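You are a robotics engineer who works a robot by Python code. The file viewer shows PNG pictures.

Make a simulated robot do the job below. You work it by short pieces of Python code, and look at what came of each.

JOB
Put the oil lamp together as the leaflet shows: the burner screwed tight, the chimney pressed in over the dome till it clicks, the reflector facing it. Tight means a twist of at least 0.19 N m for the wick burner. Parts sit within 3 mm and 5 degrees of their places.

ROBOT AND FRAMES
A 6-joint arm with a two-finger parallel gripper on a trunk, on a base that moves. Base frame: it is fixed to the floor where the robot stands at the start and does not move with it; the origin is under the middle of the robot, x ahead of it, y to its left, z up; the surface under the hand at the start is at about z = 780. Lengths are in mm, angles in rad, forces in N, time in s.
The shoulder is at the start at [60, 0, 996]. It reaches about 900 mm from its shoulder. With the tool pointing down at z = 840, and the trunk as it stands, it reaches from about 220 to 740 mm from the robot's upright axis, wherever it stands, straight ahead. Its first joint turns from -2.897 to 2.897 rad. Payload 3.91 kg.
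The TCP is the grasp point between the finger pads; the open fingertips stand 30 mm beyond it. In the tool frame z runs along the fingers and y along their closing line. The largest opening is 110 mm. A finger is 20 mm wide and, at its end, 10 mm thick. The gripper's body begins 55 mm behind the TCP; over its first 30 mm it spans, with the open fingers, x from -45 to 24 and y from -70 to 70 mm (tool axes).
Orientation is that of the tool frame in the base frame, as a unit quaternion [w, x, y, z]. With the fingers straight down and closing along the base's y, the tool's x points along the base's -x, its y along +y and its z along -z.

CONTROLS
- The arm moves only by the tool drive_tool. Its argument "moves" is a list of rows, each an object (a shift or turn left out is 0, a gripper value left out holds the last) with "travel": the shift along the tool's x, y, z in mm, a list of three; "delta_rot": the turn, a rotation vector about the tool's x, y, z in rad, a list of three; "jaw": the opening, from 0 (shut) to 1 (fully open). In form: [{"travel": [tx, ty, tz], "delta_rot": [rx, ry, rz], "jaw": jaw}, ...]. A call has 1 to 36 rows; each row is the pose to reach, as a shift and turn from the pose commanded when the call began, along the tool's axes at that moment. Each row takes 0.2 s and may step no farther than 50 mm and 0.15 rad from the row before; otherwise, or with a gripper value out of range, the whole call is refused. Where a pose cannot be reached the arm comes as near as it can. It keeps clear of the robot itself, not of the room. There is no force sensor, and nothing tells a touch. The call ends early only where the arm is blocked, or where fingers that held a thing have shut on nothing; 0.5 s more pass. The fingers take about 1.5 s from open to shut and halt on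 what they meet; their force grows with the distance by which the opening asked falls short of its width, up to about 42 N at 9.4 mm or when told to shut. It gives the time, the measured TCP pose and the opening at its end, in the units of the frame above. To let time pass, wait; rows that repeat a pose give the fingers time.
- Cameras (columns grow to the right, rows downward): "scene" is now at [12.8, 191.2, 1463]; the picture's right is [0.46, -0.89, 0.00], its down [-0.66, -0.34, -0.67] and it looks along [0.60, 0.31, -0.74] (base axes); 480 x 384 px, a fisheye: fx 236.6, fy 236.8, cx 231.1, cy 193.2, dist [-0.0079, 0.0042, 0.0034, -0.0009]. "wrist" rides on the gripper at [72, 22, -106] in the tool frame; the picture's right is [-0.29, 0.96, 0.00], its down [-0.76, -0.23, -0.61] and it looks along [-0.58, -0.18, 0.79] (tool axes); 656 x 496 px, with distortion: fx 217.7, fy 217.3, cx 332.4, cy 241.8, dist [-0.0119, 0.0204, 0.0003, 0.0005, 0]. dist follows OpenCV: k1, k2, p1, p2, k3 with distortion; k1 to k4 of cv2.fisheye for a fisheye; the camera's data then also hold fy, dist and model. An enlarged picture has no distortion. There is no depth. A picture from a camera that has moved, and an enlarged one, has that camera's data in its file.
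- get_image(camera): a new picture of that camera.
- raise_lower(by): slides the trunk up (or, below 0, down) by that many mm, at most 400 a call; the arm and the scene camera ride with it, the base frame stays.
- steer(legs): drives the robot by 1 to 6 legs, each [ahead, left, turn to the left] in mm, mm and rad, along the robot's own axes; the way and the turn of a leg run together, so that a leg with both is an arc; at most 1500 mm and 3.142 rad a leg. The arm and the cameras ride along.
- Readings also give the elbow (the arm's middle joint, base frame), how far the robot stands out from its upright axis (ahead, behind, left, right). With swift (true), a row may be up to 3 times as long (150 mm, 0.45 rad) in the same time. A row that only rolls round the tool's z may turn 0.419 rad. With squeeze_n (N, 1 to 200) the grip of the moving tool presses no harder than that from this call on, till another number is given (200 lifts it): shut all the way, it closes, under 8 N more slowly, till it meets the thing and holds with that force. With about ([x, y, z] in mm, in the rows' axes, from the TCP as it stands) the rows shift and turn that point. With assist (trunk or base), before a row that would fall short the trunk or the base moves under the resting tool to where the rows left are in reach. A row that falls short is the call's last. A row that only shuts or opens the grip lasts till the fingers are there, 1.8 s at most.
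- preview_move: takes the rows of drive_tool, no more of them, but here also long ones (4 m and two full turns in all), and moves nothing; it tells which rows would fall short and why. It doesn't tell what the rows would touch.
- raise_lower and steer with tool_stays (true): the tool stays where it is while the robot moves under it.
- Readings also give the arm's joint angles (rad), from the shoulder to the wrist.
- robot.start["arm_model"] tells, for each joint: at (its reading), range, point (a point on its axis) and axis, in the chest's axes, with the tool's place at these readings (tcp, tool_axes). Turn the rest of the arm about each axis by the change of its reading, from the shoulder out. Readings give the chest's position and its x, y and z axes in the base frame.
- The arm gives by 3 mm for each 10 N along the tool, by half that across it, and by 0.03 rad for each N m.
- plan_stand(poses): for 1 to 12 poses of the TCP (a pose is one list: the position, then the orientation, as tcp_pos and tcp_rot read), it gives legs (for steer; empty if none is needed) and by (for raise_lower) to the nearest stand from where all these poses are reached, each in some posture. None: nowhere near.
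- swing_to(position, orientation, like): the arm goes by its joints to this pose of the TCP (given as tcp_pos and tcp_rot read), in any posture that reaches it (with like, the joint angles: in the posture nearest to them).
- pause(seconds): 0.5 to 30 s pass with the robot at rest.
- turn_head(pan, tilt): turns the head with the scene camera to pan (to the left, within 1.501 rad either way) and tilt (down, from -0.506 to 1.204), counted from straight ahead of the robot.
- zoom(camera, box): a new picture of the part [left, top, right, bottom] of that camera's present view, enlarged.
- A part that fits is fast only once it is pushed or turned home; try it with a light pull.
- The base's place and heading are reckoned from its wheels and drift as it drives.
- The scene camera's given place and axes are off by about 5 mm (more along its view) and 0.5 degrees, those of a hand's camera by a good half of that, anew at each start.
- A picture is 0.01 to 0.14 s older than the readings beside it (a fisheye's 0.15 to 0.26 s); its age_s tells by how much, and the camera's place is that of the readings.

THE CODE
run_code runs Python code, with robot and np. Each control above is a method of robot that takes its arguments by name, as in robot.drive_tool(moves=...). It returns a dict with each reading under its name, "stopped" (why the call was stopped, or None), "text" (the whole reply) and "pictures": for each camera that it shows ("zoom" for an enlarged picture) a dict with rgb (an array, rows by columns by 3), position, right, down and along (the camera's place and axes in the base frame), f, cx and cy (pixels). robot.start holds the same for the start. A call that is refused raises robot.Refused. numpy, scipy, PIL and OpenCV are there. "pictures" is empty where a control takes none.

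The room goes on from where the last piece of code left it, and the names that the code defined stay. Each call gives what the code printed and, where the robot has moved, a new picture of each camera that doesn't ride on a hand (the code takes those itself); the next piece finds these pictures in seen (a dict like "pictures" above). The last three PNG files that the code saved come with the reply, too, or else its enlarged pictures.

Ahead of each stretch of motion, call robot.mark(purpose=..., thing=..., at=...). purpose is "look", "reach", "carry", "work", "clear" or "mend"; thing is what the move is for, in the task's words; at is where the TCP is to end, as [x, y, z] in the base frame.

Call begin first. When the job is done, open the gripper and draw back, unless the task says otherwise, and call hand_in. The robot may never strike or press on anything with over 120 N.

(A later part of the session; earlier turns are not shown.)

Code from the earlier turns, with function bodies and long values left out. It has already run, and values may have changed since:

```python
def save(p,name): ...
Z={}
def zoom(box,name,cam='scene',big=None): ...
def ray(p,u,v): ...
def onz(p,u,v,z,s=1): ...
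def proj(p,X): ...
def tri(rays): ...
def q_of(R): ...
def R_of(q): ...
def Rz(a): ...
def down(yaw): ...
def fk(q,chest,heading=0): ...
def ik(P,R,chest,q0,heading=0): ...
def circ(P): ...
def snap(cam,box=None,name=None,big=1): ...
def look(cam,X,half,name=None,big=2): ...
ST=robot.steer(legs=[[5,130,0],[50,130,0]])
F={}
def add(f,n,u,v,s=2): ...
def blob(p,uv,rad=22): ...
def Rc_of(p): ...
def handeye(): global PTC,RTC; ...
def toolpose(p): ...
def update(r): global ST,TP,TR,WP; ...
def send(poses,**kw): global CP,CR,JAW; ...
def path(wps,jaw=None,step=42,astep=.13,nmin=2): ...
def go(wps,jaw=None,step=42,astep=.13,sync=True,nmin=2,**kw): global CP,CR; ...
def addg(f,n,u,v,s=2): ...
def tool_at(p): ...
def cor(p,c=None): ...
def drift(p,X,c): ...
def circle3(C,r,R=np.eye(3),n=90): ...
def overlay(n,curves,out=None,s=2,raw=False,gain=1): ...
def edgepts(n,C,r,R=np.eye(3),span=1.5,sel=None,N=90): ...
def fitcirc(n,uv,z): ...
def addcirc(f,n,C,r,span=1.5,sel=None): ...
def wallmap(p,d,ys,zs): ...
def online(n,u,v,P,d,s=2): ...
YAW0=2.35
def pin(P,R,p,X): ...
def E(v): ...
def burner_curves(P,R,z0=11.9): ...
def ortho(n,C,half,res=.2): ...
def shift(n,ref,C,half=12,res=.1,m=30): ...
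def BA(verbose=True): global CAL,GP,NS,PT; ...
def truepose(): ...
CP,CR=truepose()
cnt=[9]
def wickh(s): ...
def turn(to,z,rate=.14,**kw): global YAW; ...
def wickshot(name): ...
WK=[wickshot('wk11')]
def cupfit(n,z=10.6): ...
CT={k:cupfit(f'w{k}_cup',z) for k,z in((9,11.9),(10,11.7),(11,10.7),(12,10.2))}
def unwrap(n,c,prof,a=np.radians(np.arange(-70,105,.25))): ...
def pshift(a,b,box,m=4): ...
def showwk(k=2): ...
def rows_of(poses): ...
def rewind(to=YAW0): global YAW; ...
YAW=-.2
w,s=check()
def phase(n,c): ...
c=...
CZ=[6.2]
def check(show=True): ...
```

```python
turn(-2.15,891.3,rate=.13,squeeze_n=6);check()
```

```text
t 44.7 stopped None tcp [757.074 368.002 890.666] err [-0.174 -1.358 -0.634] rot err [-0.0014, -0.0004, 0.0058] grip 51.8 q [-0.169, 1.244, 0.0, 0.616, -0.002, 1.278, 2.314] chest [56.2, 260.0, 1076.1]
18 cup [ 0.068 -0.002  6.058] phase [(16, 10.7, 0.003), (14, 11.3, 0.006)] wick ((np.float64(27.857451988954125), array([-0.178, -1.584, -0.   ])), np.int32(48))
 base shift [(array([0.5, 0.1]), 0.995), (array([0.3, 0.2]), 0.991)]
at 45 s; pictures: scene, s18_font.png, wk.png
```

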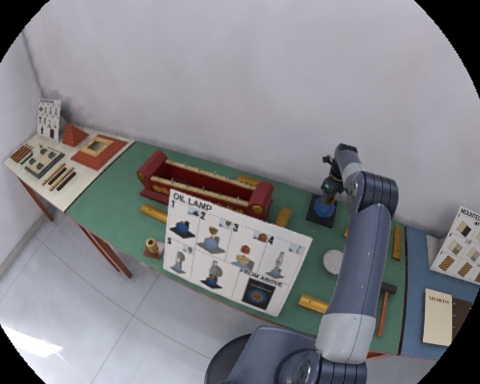

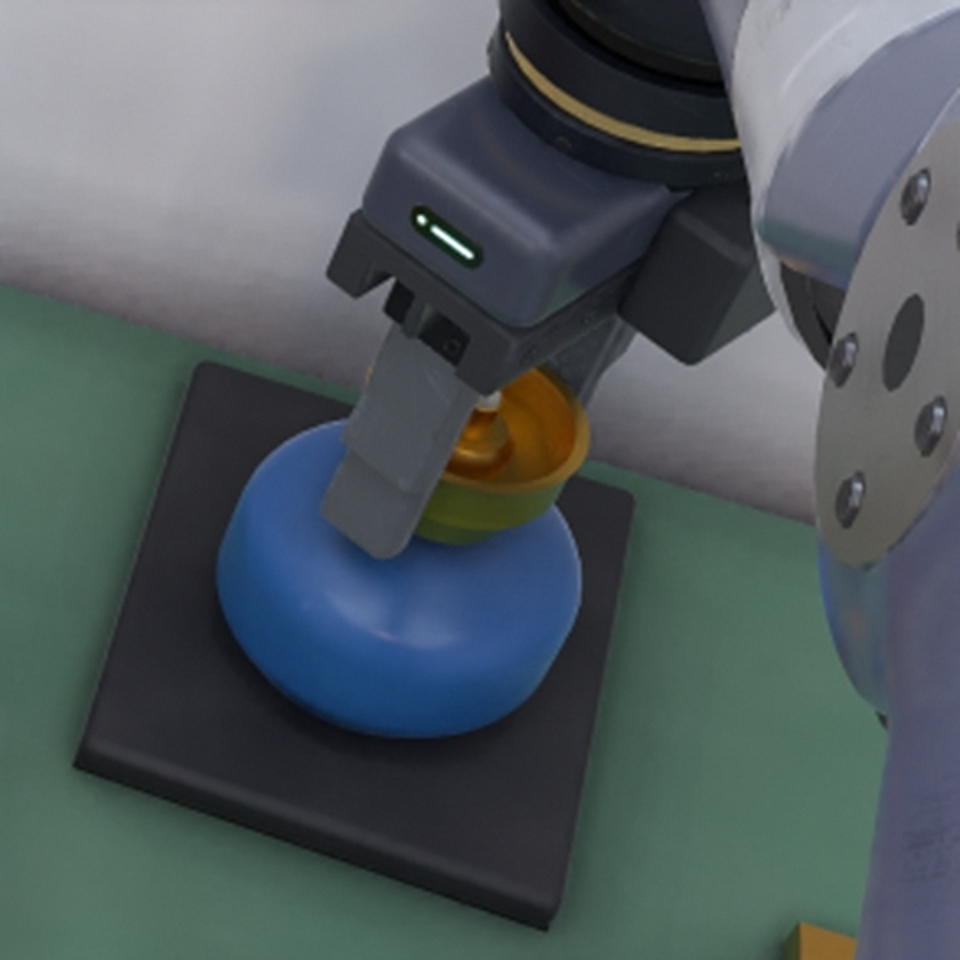

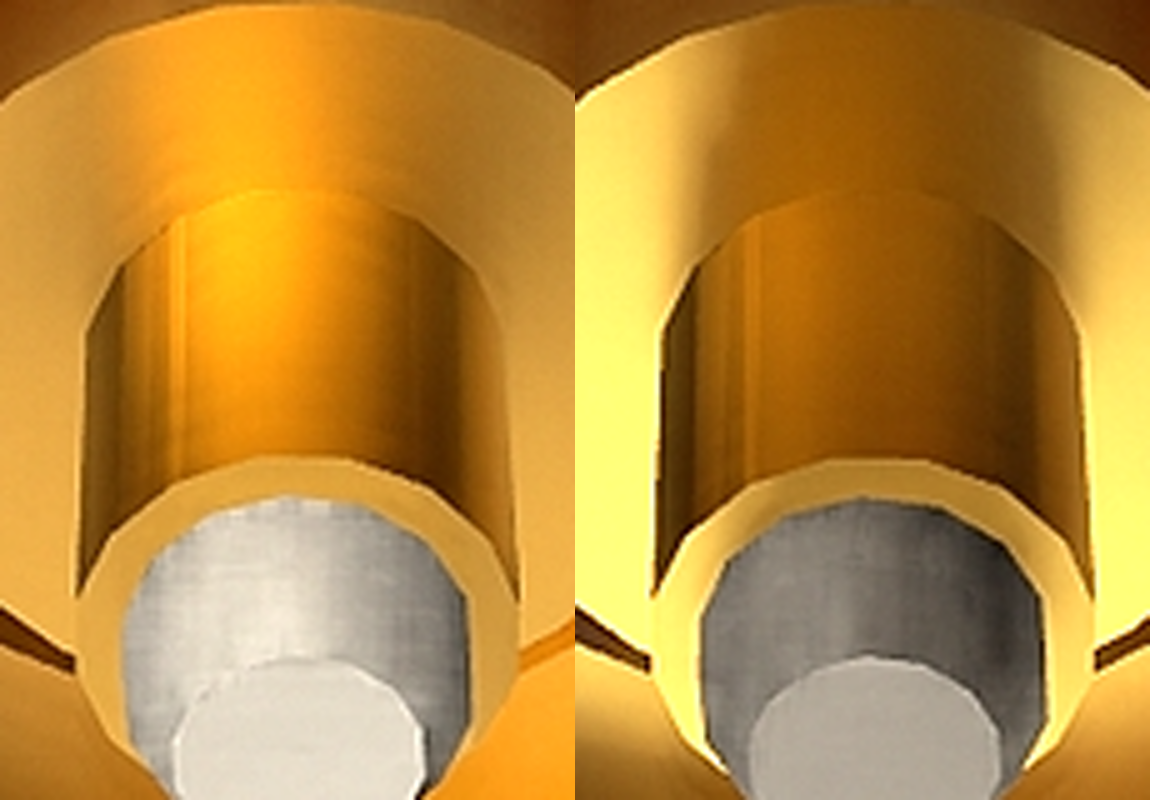

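```python
n=13;ps=[(CP,CR,.6)]+[(CP,down(YAW+(YAW0-YAW)*k/n),.6) for k in range(1,n+1)]+[(CP,down(YAW0),0.0)];YAW=YAW0
send(ps,squeeze_n=5);check(False)
turn(0.3,890.3);check()
```

```text
t 49.4 stopped None tcp [757.408 368.508 890.108] err [ 0.16  -0.852 -1.192] rot err [-0.0014, -0.0007, 0.0067] grip 51.8 q [-0.169, 1.246, 0.0, 0.614, 0.0, 1.281, -2.189] chest [56.3, 259.9, 1076.1]
19 cup [ 0.19  -0.007  6.111] phase [(16, -6.7, 0.023), (14, -12.0, 0.007)] wick ((np.float64(29.135166008339326), array([-0.001, -0.005, -0.   ])), np.int32(141))
 base shift [(array([ 0.4, -0.2]), 0.995), (array([ 0.2, -0.1]), 0.992)]
t 52.8 stopped None tcp [757.589 369.846 889.47 ] err [ 0.341  0.486 -0.83 ] rot err [-0.0015, -0.0006, 0.0046] grip 51.8 q [-0.169, 1.251, 0.0, 0.607, 0.0, 1.283, -0.136] chest [56.1, 260.0, 1076.2]
20 cup [ 0.518 -0.044  5.82 ] phase [(16, -6.8, 0.022), (14, 12.1, 0.012)] wick ((np.float64(28.1421501962135), array([-0.026, -0.237,  0.   ])), np.int32(149))
 base shift [(array([0.4, 0.1]), 0.995), (array([0.2, 0.1]), 0.992)]
at 53 s; pictures: scene, s20_font.png, wk.png
```

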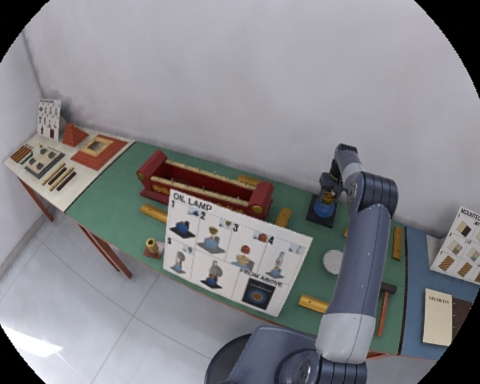

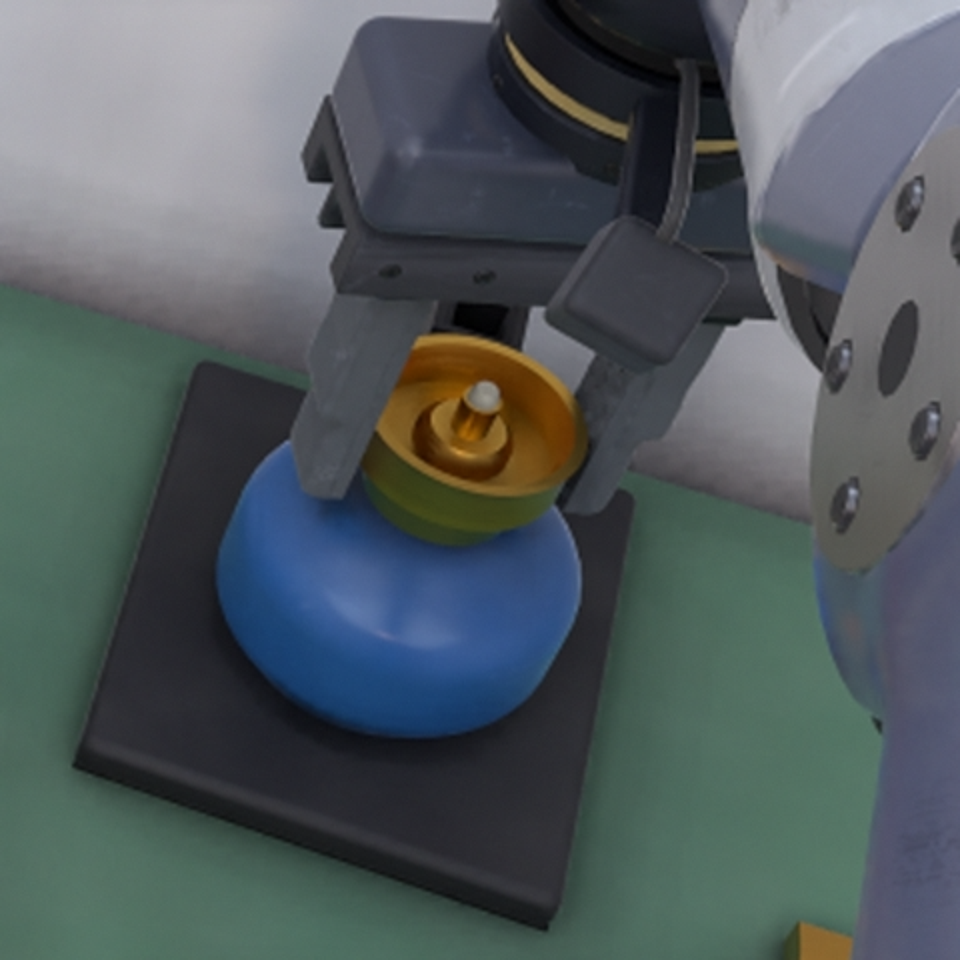

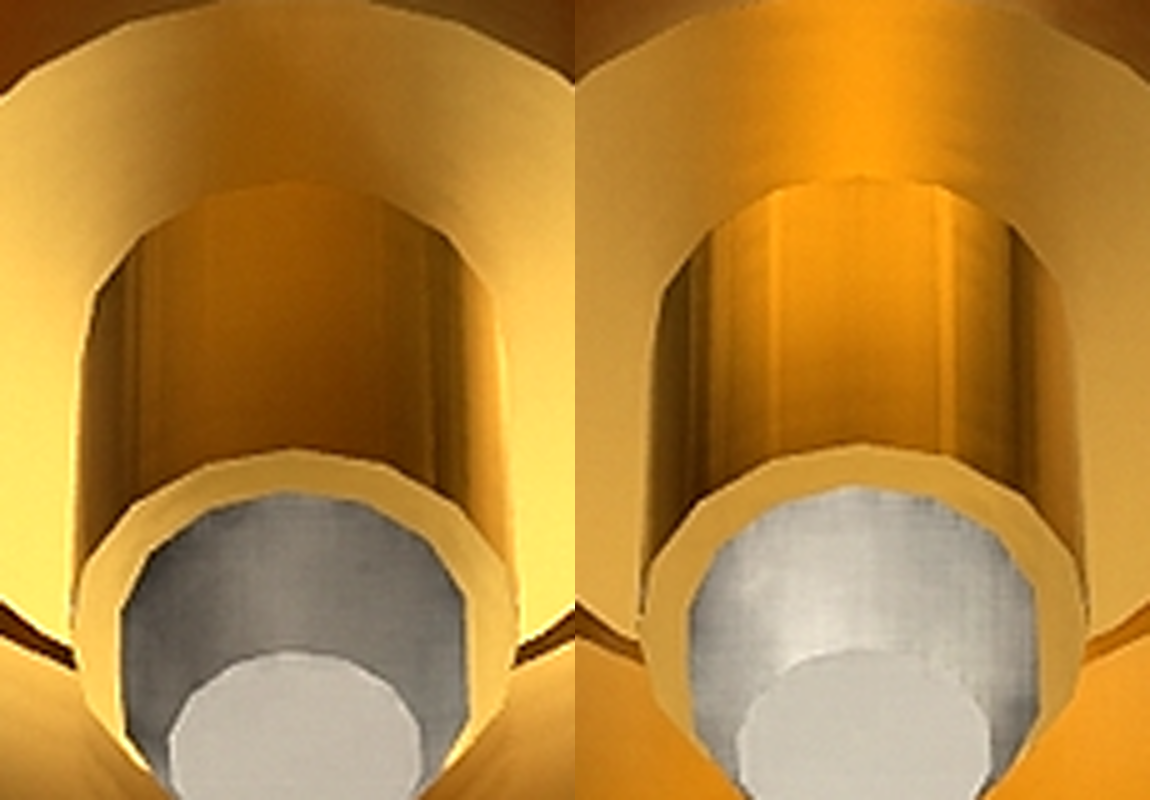

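```python
turn(-0.95,889.8);check()
```

```text
t 54.9 stopped None tcp [757.744 367.887 889.622] err [ 0.496 -1.473 -0.178] rot err [0.0027, 0.0004, 0.0036] grip 51.7 q [-0.168, 1.248, 0.0, 0.616, 0.003, 1.278, 1.114] chest [56.4, 259.8, 1076.1]
21 cup [ 0.171 -0.021  5.69 ] phase [(16, -6.9, 0.02), (14, 12.1, 0.009)] wick ((np.float64(28.03227072633259), array([ 0.007,  0.061, -0.   ])), np.int32(150))
 base shift [(array([ 0.6, -0.1]), 0.995), (array([ 0.3, -0.1]), 0.992)]
at 55 s; pictures: scene, s21_font.png, wk.png
```

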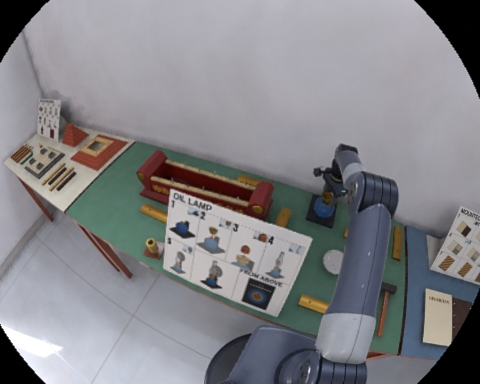

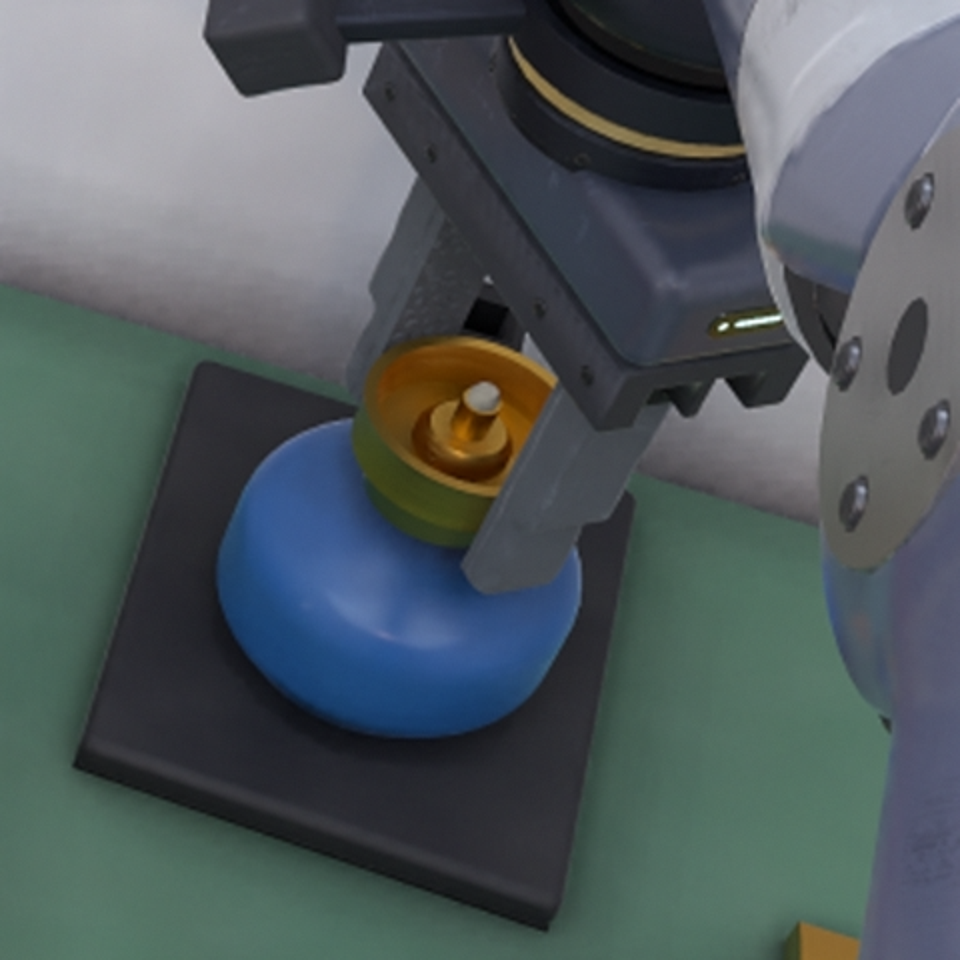

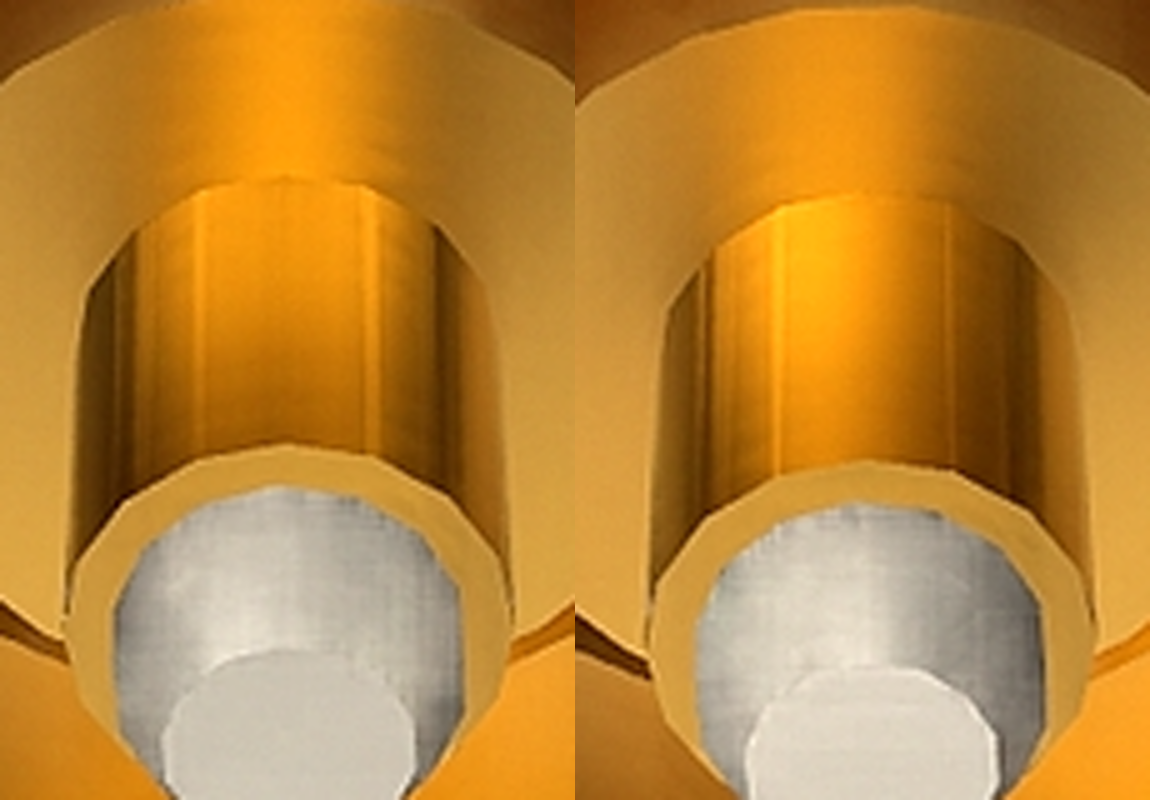

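```python
turn(-2.15,889.4);check()
```

```text
t 57.1 stopped None tcp [758.054 367.46  888.225] err [ 0.806 -1.9   -1.175] rot err [0.0013, -0.0059, 0.0079] grip 52.1 q [-0.169, 1.244, 0.0, 0.623, 0.0, 1.265, 2.313] chest [56.4, 260.0, 1076.1]
22 cup [-0.57  -0.006  5.121] phase [(16, -8.3, 0.003), (14, 7.9, 0.009)] wick ((np.float64(26.673171066063162), array([-0.179, -1.591,  0.   ])), np.int32(51))
 base shift [(array([0.3, 0.1]), 0.995), (array([0. , 0.1]), 0.99)]
at 57 s; pictures: scene, s22_font.png, wk.png
```

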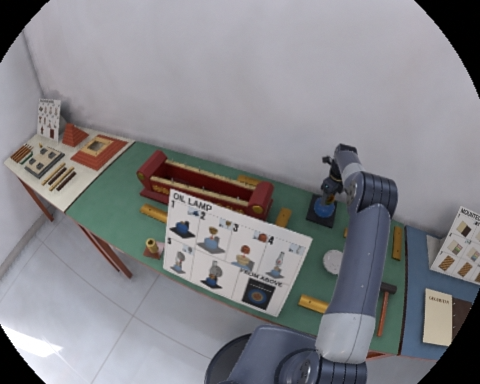

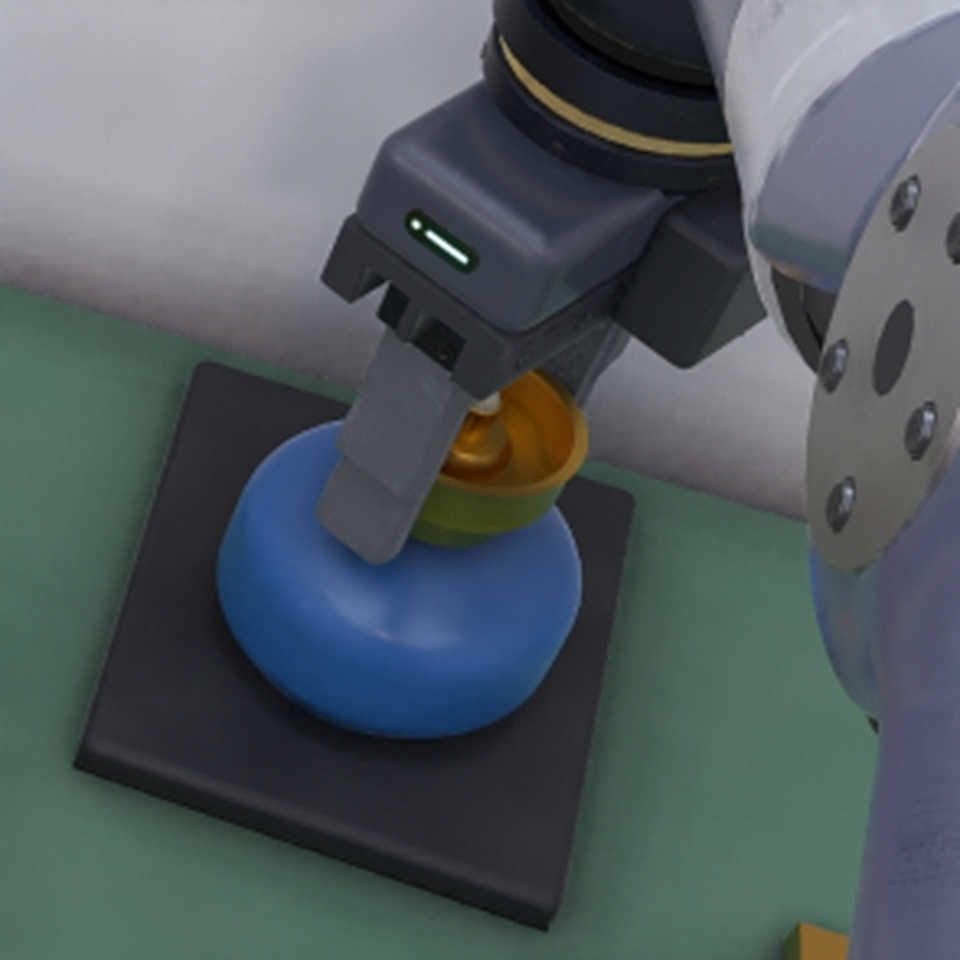

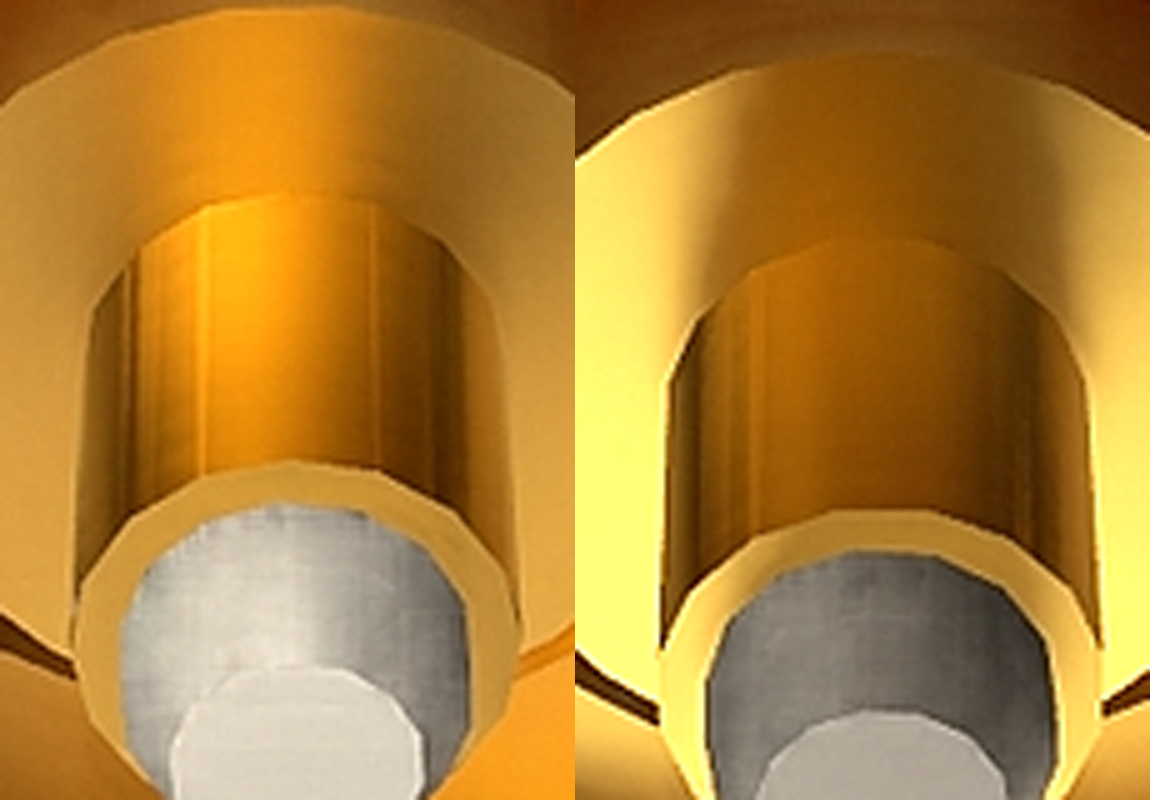

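```python
n=7;Y1=0.45;ps=[(CP,CR,.6)]+[(CP+[0,0,2*k/n],down(YAW+(Y1-YAW)*k/n),.6) for k in range(1,n+1)]+[(CP+[0,0,2],down(Y1),0.0)];YAW=Y1
send(ps,squeeze_n=13);check(False)
turn(0.15,889.6,rate=.05);check()
```

```text
t 60.8 stopped None tcp [757.331 369.128 891.724] err [ 0.084 -0.232  0.324] rot err [0.0016, -0.0011, 0.0024] grip 51.2 q [-0.168, 1.244, 0.0, 0.618, 0.002, 1.278, -0.284] chest [56.3, 260.0, 1076.1]
23 cup [-0.148 -0.035  7.322] phase [(16, -4.1, 0.017), (14, 0.7, 0.007)] wick ((np.float64(27.791235029799914), array([-0.018, -0.159, -0.   ])), np.int32(146))
 base shift [(array([0.5, 0.1]), 0.995), (array([0.3, 0.2]), 0.992)]
t 62.5 stopped None tcp [757.786 369.214 889.667] err [ 0.538 -0.146  0.067] rot err [-0.0039, -0.0027, 0.0094] grip 51.6 q [-0.169, 1.248, 0.0, 0.614, -0.002, 1.274, 0.012] chest [56.2, 260.0, 1076.1]
24 cup [ 0.758 -0.095  6.113] phase [(16, -6.2, 0.004), (14, 10.4, 0.007)] wick ((np.float64(27.650608786394077), array([-0.006, -0.055, -0.   ])), np.int32(149))
 base shift [(array([0.4, 0.2]), 0.995), (array([0.1, 0.2]), 0.992)]
at 62 s; pictures: scene, s24_font.png, wk.png
```

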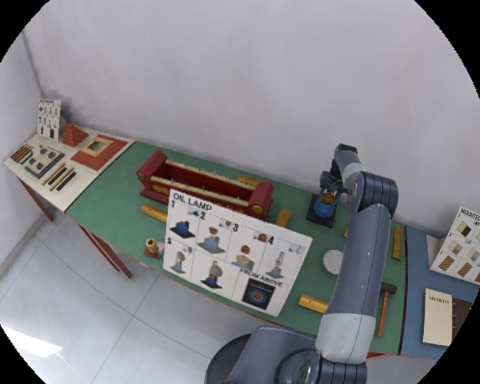

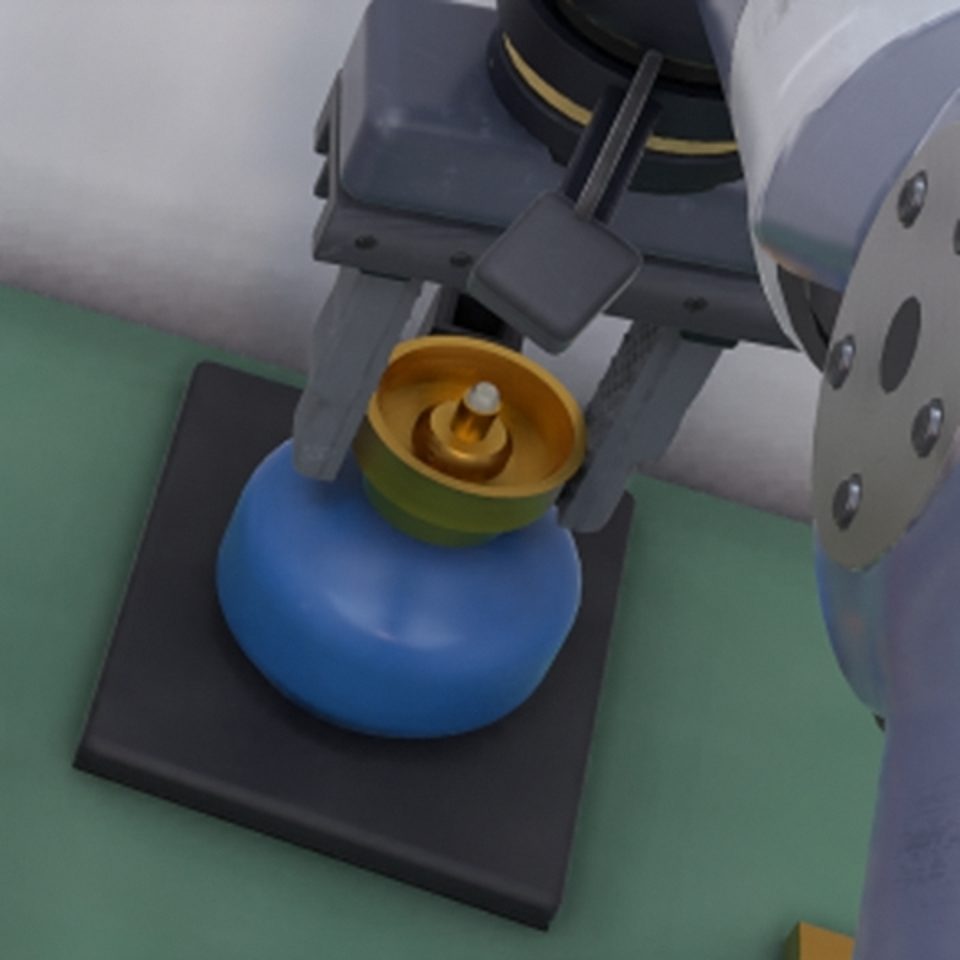

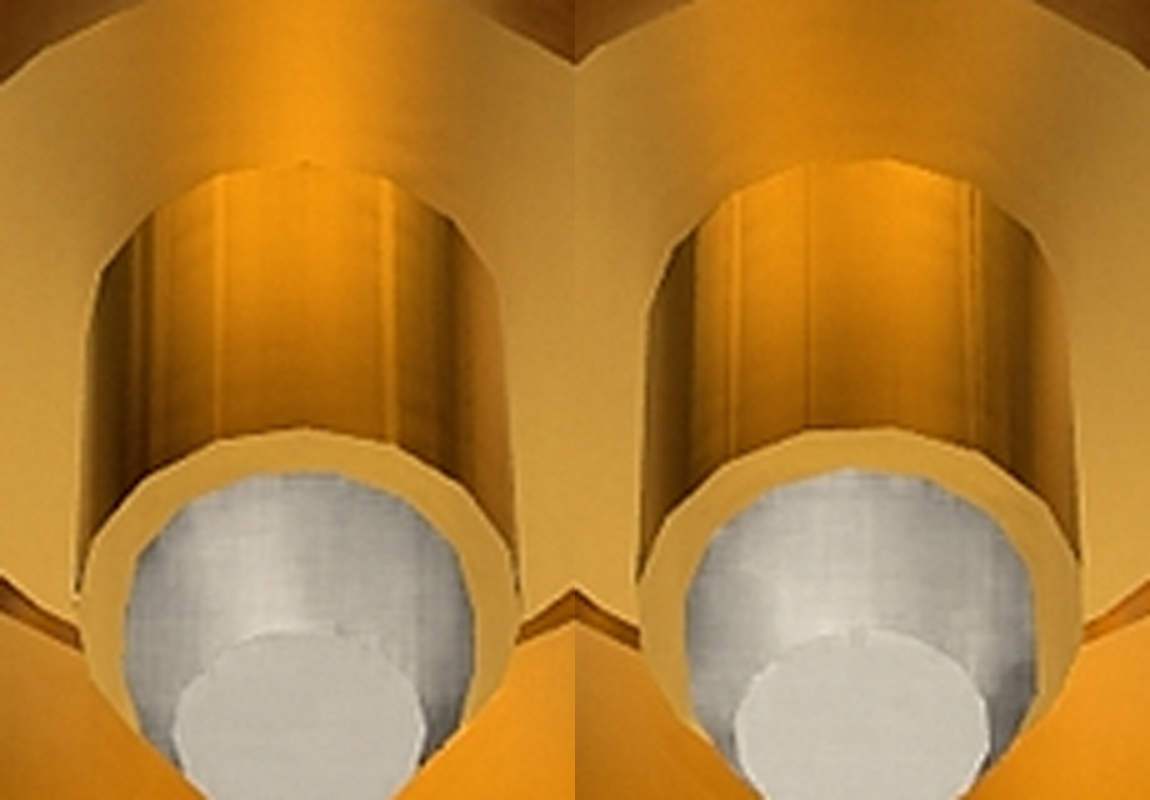

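```python
send([(CP,CR,0.0)]+[(CP-[0,0,.2*k],down(0.15-.04*k),0.0) for k in range(1,6)],squeeze_n=22);YAW=-.05;check()
```

```text
t 63.9 stopped None tcp [757.288 368.637 887.487] err [ 0.041 -0.724 -1.113] rot err [-0.0004, -0.0063, 0.0163] grip 51.0 q [-0.169, 1.246, 0.0, 0.621, 0.0, 1.267, 0.204] chest [56.2, 260.0, 1076.1]
25 cup [ 0.198 -0.061  5.163] phase [(16, -5.7, 0.022), (14, 5.4, 0.011)] wick ((np.float64(27.64429402028369), array([ 0.004,  0.035, -0.   ])), np.int32(152))
 base shift [(array([0.4, 0.2]), 0.995), (array([0.2, 0.2]), 0.992)]
at 64 s; pictures: scene, s25_font.png, wk.png
```

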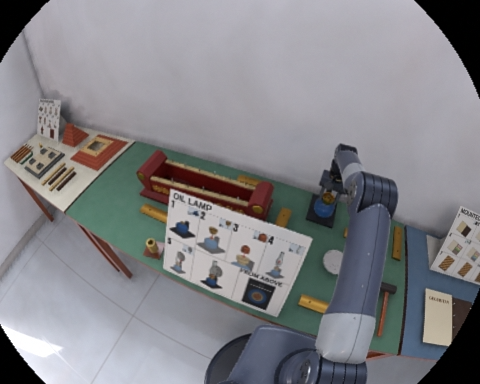

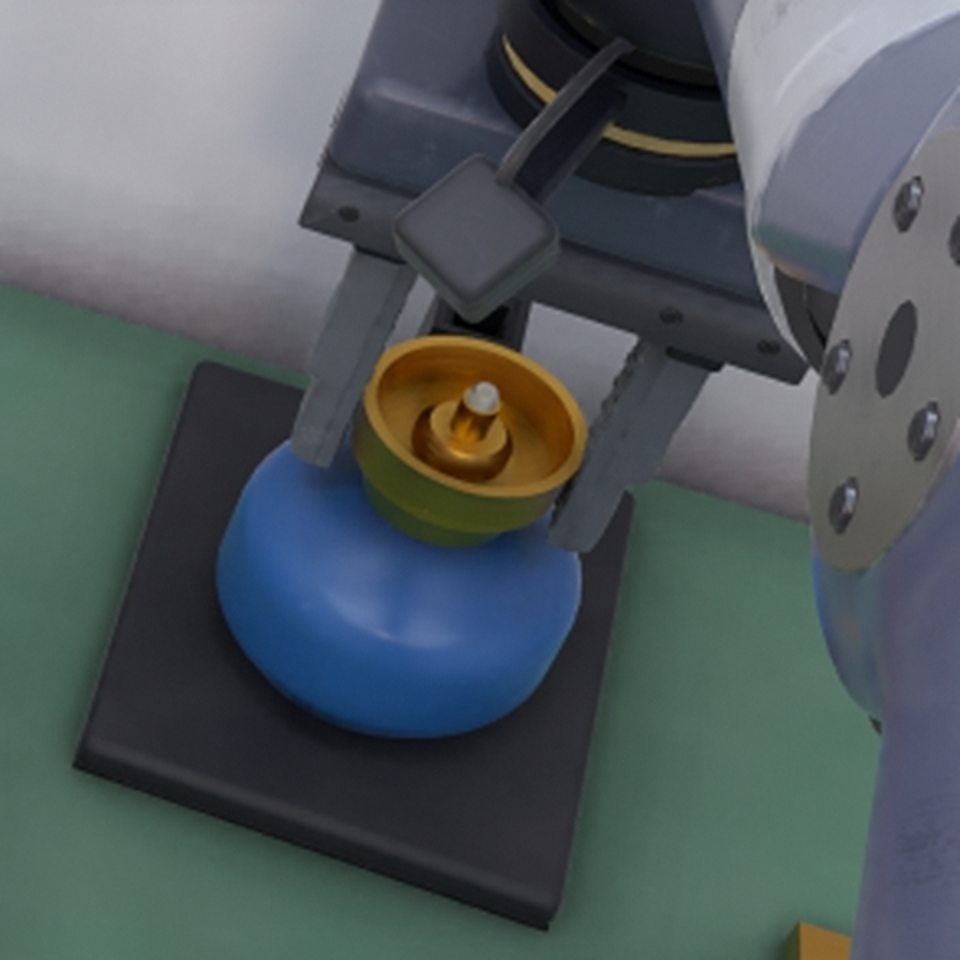

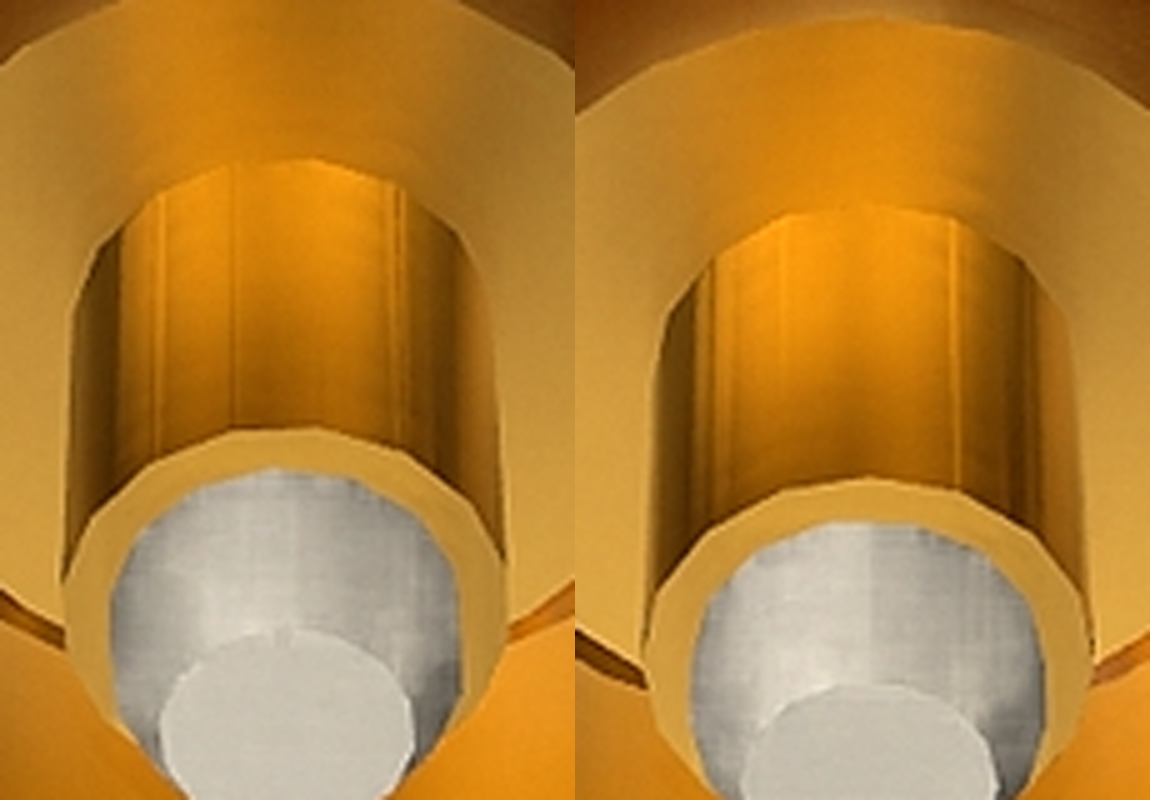

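```python
add('lfTR','w0_leaf',808,606,1.5);add('lfTR','w2',461,218,1.5);add('lfTR','S0',696,504,3)
LT,e=tri([ray(cor(Z[n]),*uv) for n,uv in F['lfTR'].items()]);print(LT,e);del F['lfTR']
LB=np.array([281,391,782.]);LD=np.array([-.07,1,0])
LEAF=np.array([LB+(LT-LB)*a+LD*b for a in np.linspace(0,1,20) for b in np.linspace(0,420,22)])
def segd(A,B,X):
    t=np.clip((X-A)@(B-A)/((B-A)@(B-A)),0,1);return np.linalg.norm(X-A-t[:,None]*(B-A),axis=1).min()
CH=np.array([56.2,260,1076.1])
def armclear(P,R,q=None,ch=None):
    ch=CH if ch is None else np.array(ch,float)
    q,e=ik(np.array(P,float),R,ch,ST['joint angles'] if q is None else q);_,_,J=fk(q,ch)
    return q,round(e,1),'upper',round(segd(J[1],J[3],LEAF)),'fore',round(segd(J[4]-(J[5]-J[4])*.45,J[5],LEAF)),'hand',round(segd(J[5],np.array(P,float),LEAF))
print(armclear([521,402,821],down(1.57)));print(armclear([521,402,880],down(1.57)))
D=np.array([521,401.8,780])
overlay('w2_dome',[circle3(D,14.5),circle3(D+[0,0,17],14.5),circle3(D+[0,0,26.8],8)])
P,R=tool_at(Z['wk25']);c=np.array([.198,-.061,5.163])
overlay('wk25',[circle3(P+R@(c+[0,0,h]),r,R) for r,h in [(26.2,0),(22.9,0),(21,11),(11.5,11),(9,4),(4.5,-4.3)]])
```

```text
[ 428.847  399.674 1044.219] [np.float64(1.279224530240391), np.float64(0.48292925437368045), np.float64(1.0747142736925561)]
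(array([-0.339,  0.912,  0.   ,  1.646, -0.001,  0.584, -1.231]), np.float64(0.0), 'upper', 256, 'fore', 69, 'hand', 94)
(array([-0.339,  0.771,  0.   ,  1.657, -0.001,  0.715, -1.231]), np.float64(0.0), 'upper', 286, 'fore', 97, 'hand', 92)
at 64 s; pictures: o_w2_dome.png, o_wk25.png
```

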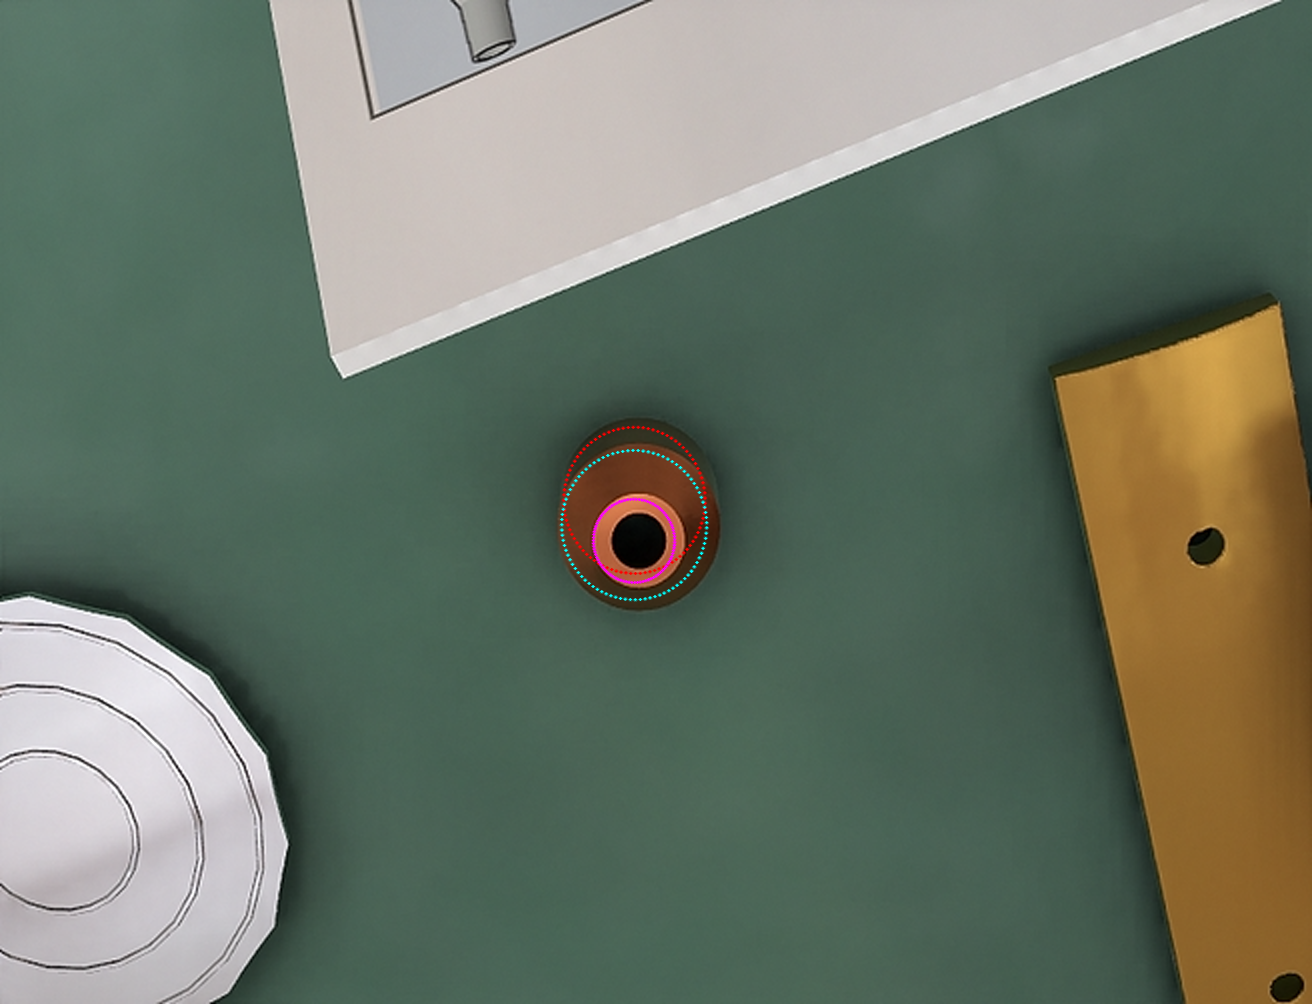

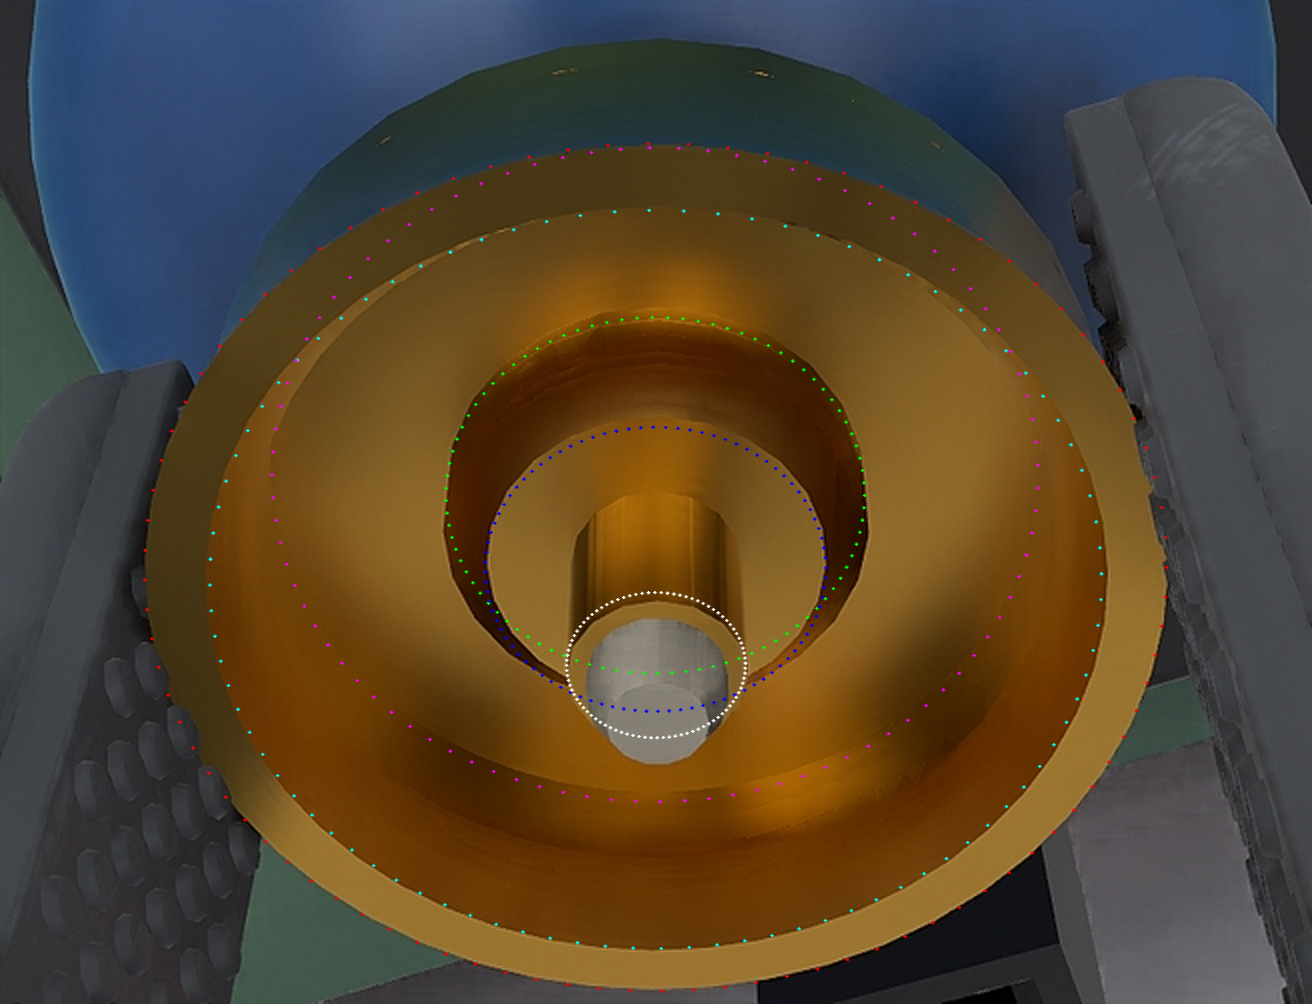

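```python
def go(wps,jaw=None,step=42,astep=.13,nmin=2,pre=[],post=[],**kw):
    return send(pre+path(wps,jaw,step,astep,nmin)+post,**kw)
robot.mark(purpose='clear',thing='wick burner',at=[757,369,935])
send([(CP,CR,.6)])
RDm=down(0.9)
robot.mark(purpose='reach',thing='dome',at=[521,402,865])
ps=path([([755,369,930],down(0)),([690,378,950],down(.35)),([560,395,915],RDm),([521,402,865],RDm)],step=38)
ps=[(P,R,.6 if i<4 else .44) for i,(P,R,j) in enumerate(ps)]
send(ps)
look('wrist',[521,402,795],42,'w26_dome',0)
C,r=addcirc('dome','w26_dome',[521,402,806.8],5.2,1.8)
addcirc(None,'w26_dome',C,8.8,1)
addcirc('dome','w2_dome',[521,402.5,806.8],5.2,1.5);addcirc(None,'w2_dome',[521,402.5,806.8],8.8,1)
D=np.r_[C[:2],780]
overlay('w26_dome',[circle3(D,15.7),circle3(D+[0,0,18],15.7),circle3(D+[0,0,26.8],8.8)])
D0=addcirc('dome','dome0',[521,402,806.8],5.2,1.5)[0]-[0,0,26.8]
overlay('dome0',[circle3(D0,15.7),circle3(D0+[0,0,18],15.7),circle3(D0+[0,0,26.8],8.8)])
```

```text
t 64.4 stopped None tcp [756.677 369.451 887.463] err [-0.57   0.091 -1.137] rot err [-0.0018, -0.0041, 0.0089] grip 66.2 q [-0.169, 1.248, 0.0, 0.621, -0.002, 1.267, 0.211] chest [56.3, 260.1, 1076.1]
t 67.4 stopped None tcp [520.573 401.923 862.743] err [-0.427 -0.077 -2.257] rot err [0.0053, -0.003, 0.0055] grip 48.0 q [-0.335, 0.803, 0.0, 1.669, 0.007, 0.665, -0.576] chest [57.0, 260.1, 1076.1]
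dome w26_dome [520.8   401.816 806.8  ] 5.37 0.005
None w26_dome [520.802 401.824 806.8  ] 8.95 0.021
dome w2_dome [521.257 402.731 806.8  ] 5.36 0.05
None w2_dome [521.291 402.726 806.8  ] 9.02 0.052
dome dome0 [520.648 402.762 806.8  ] 5.28 0.103
at 67 s; pictures: scene, o_w26_dome.png, o_dome0.png
```

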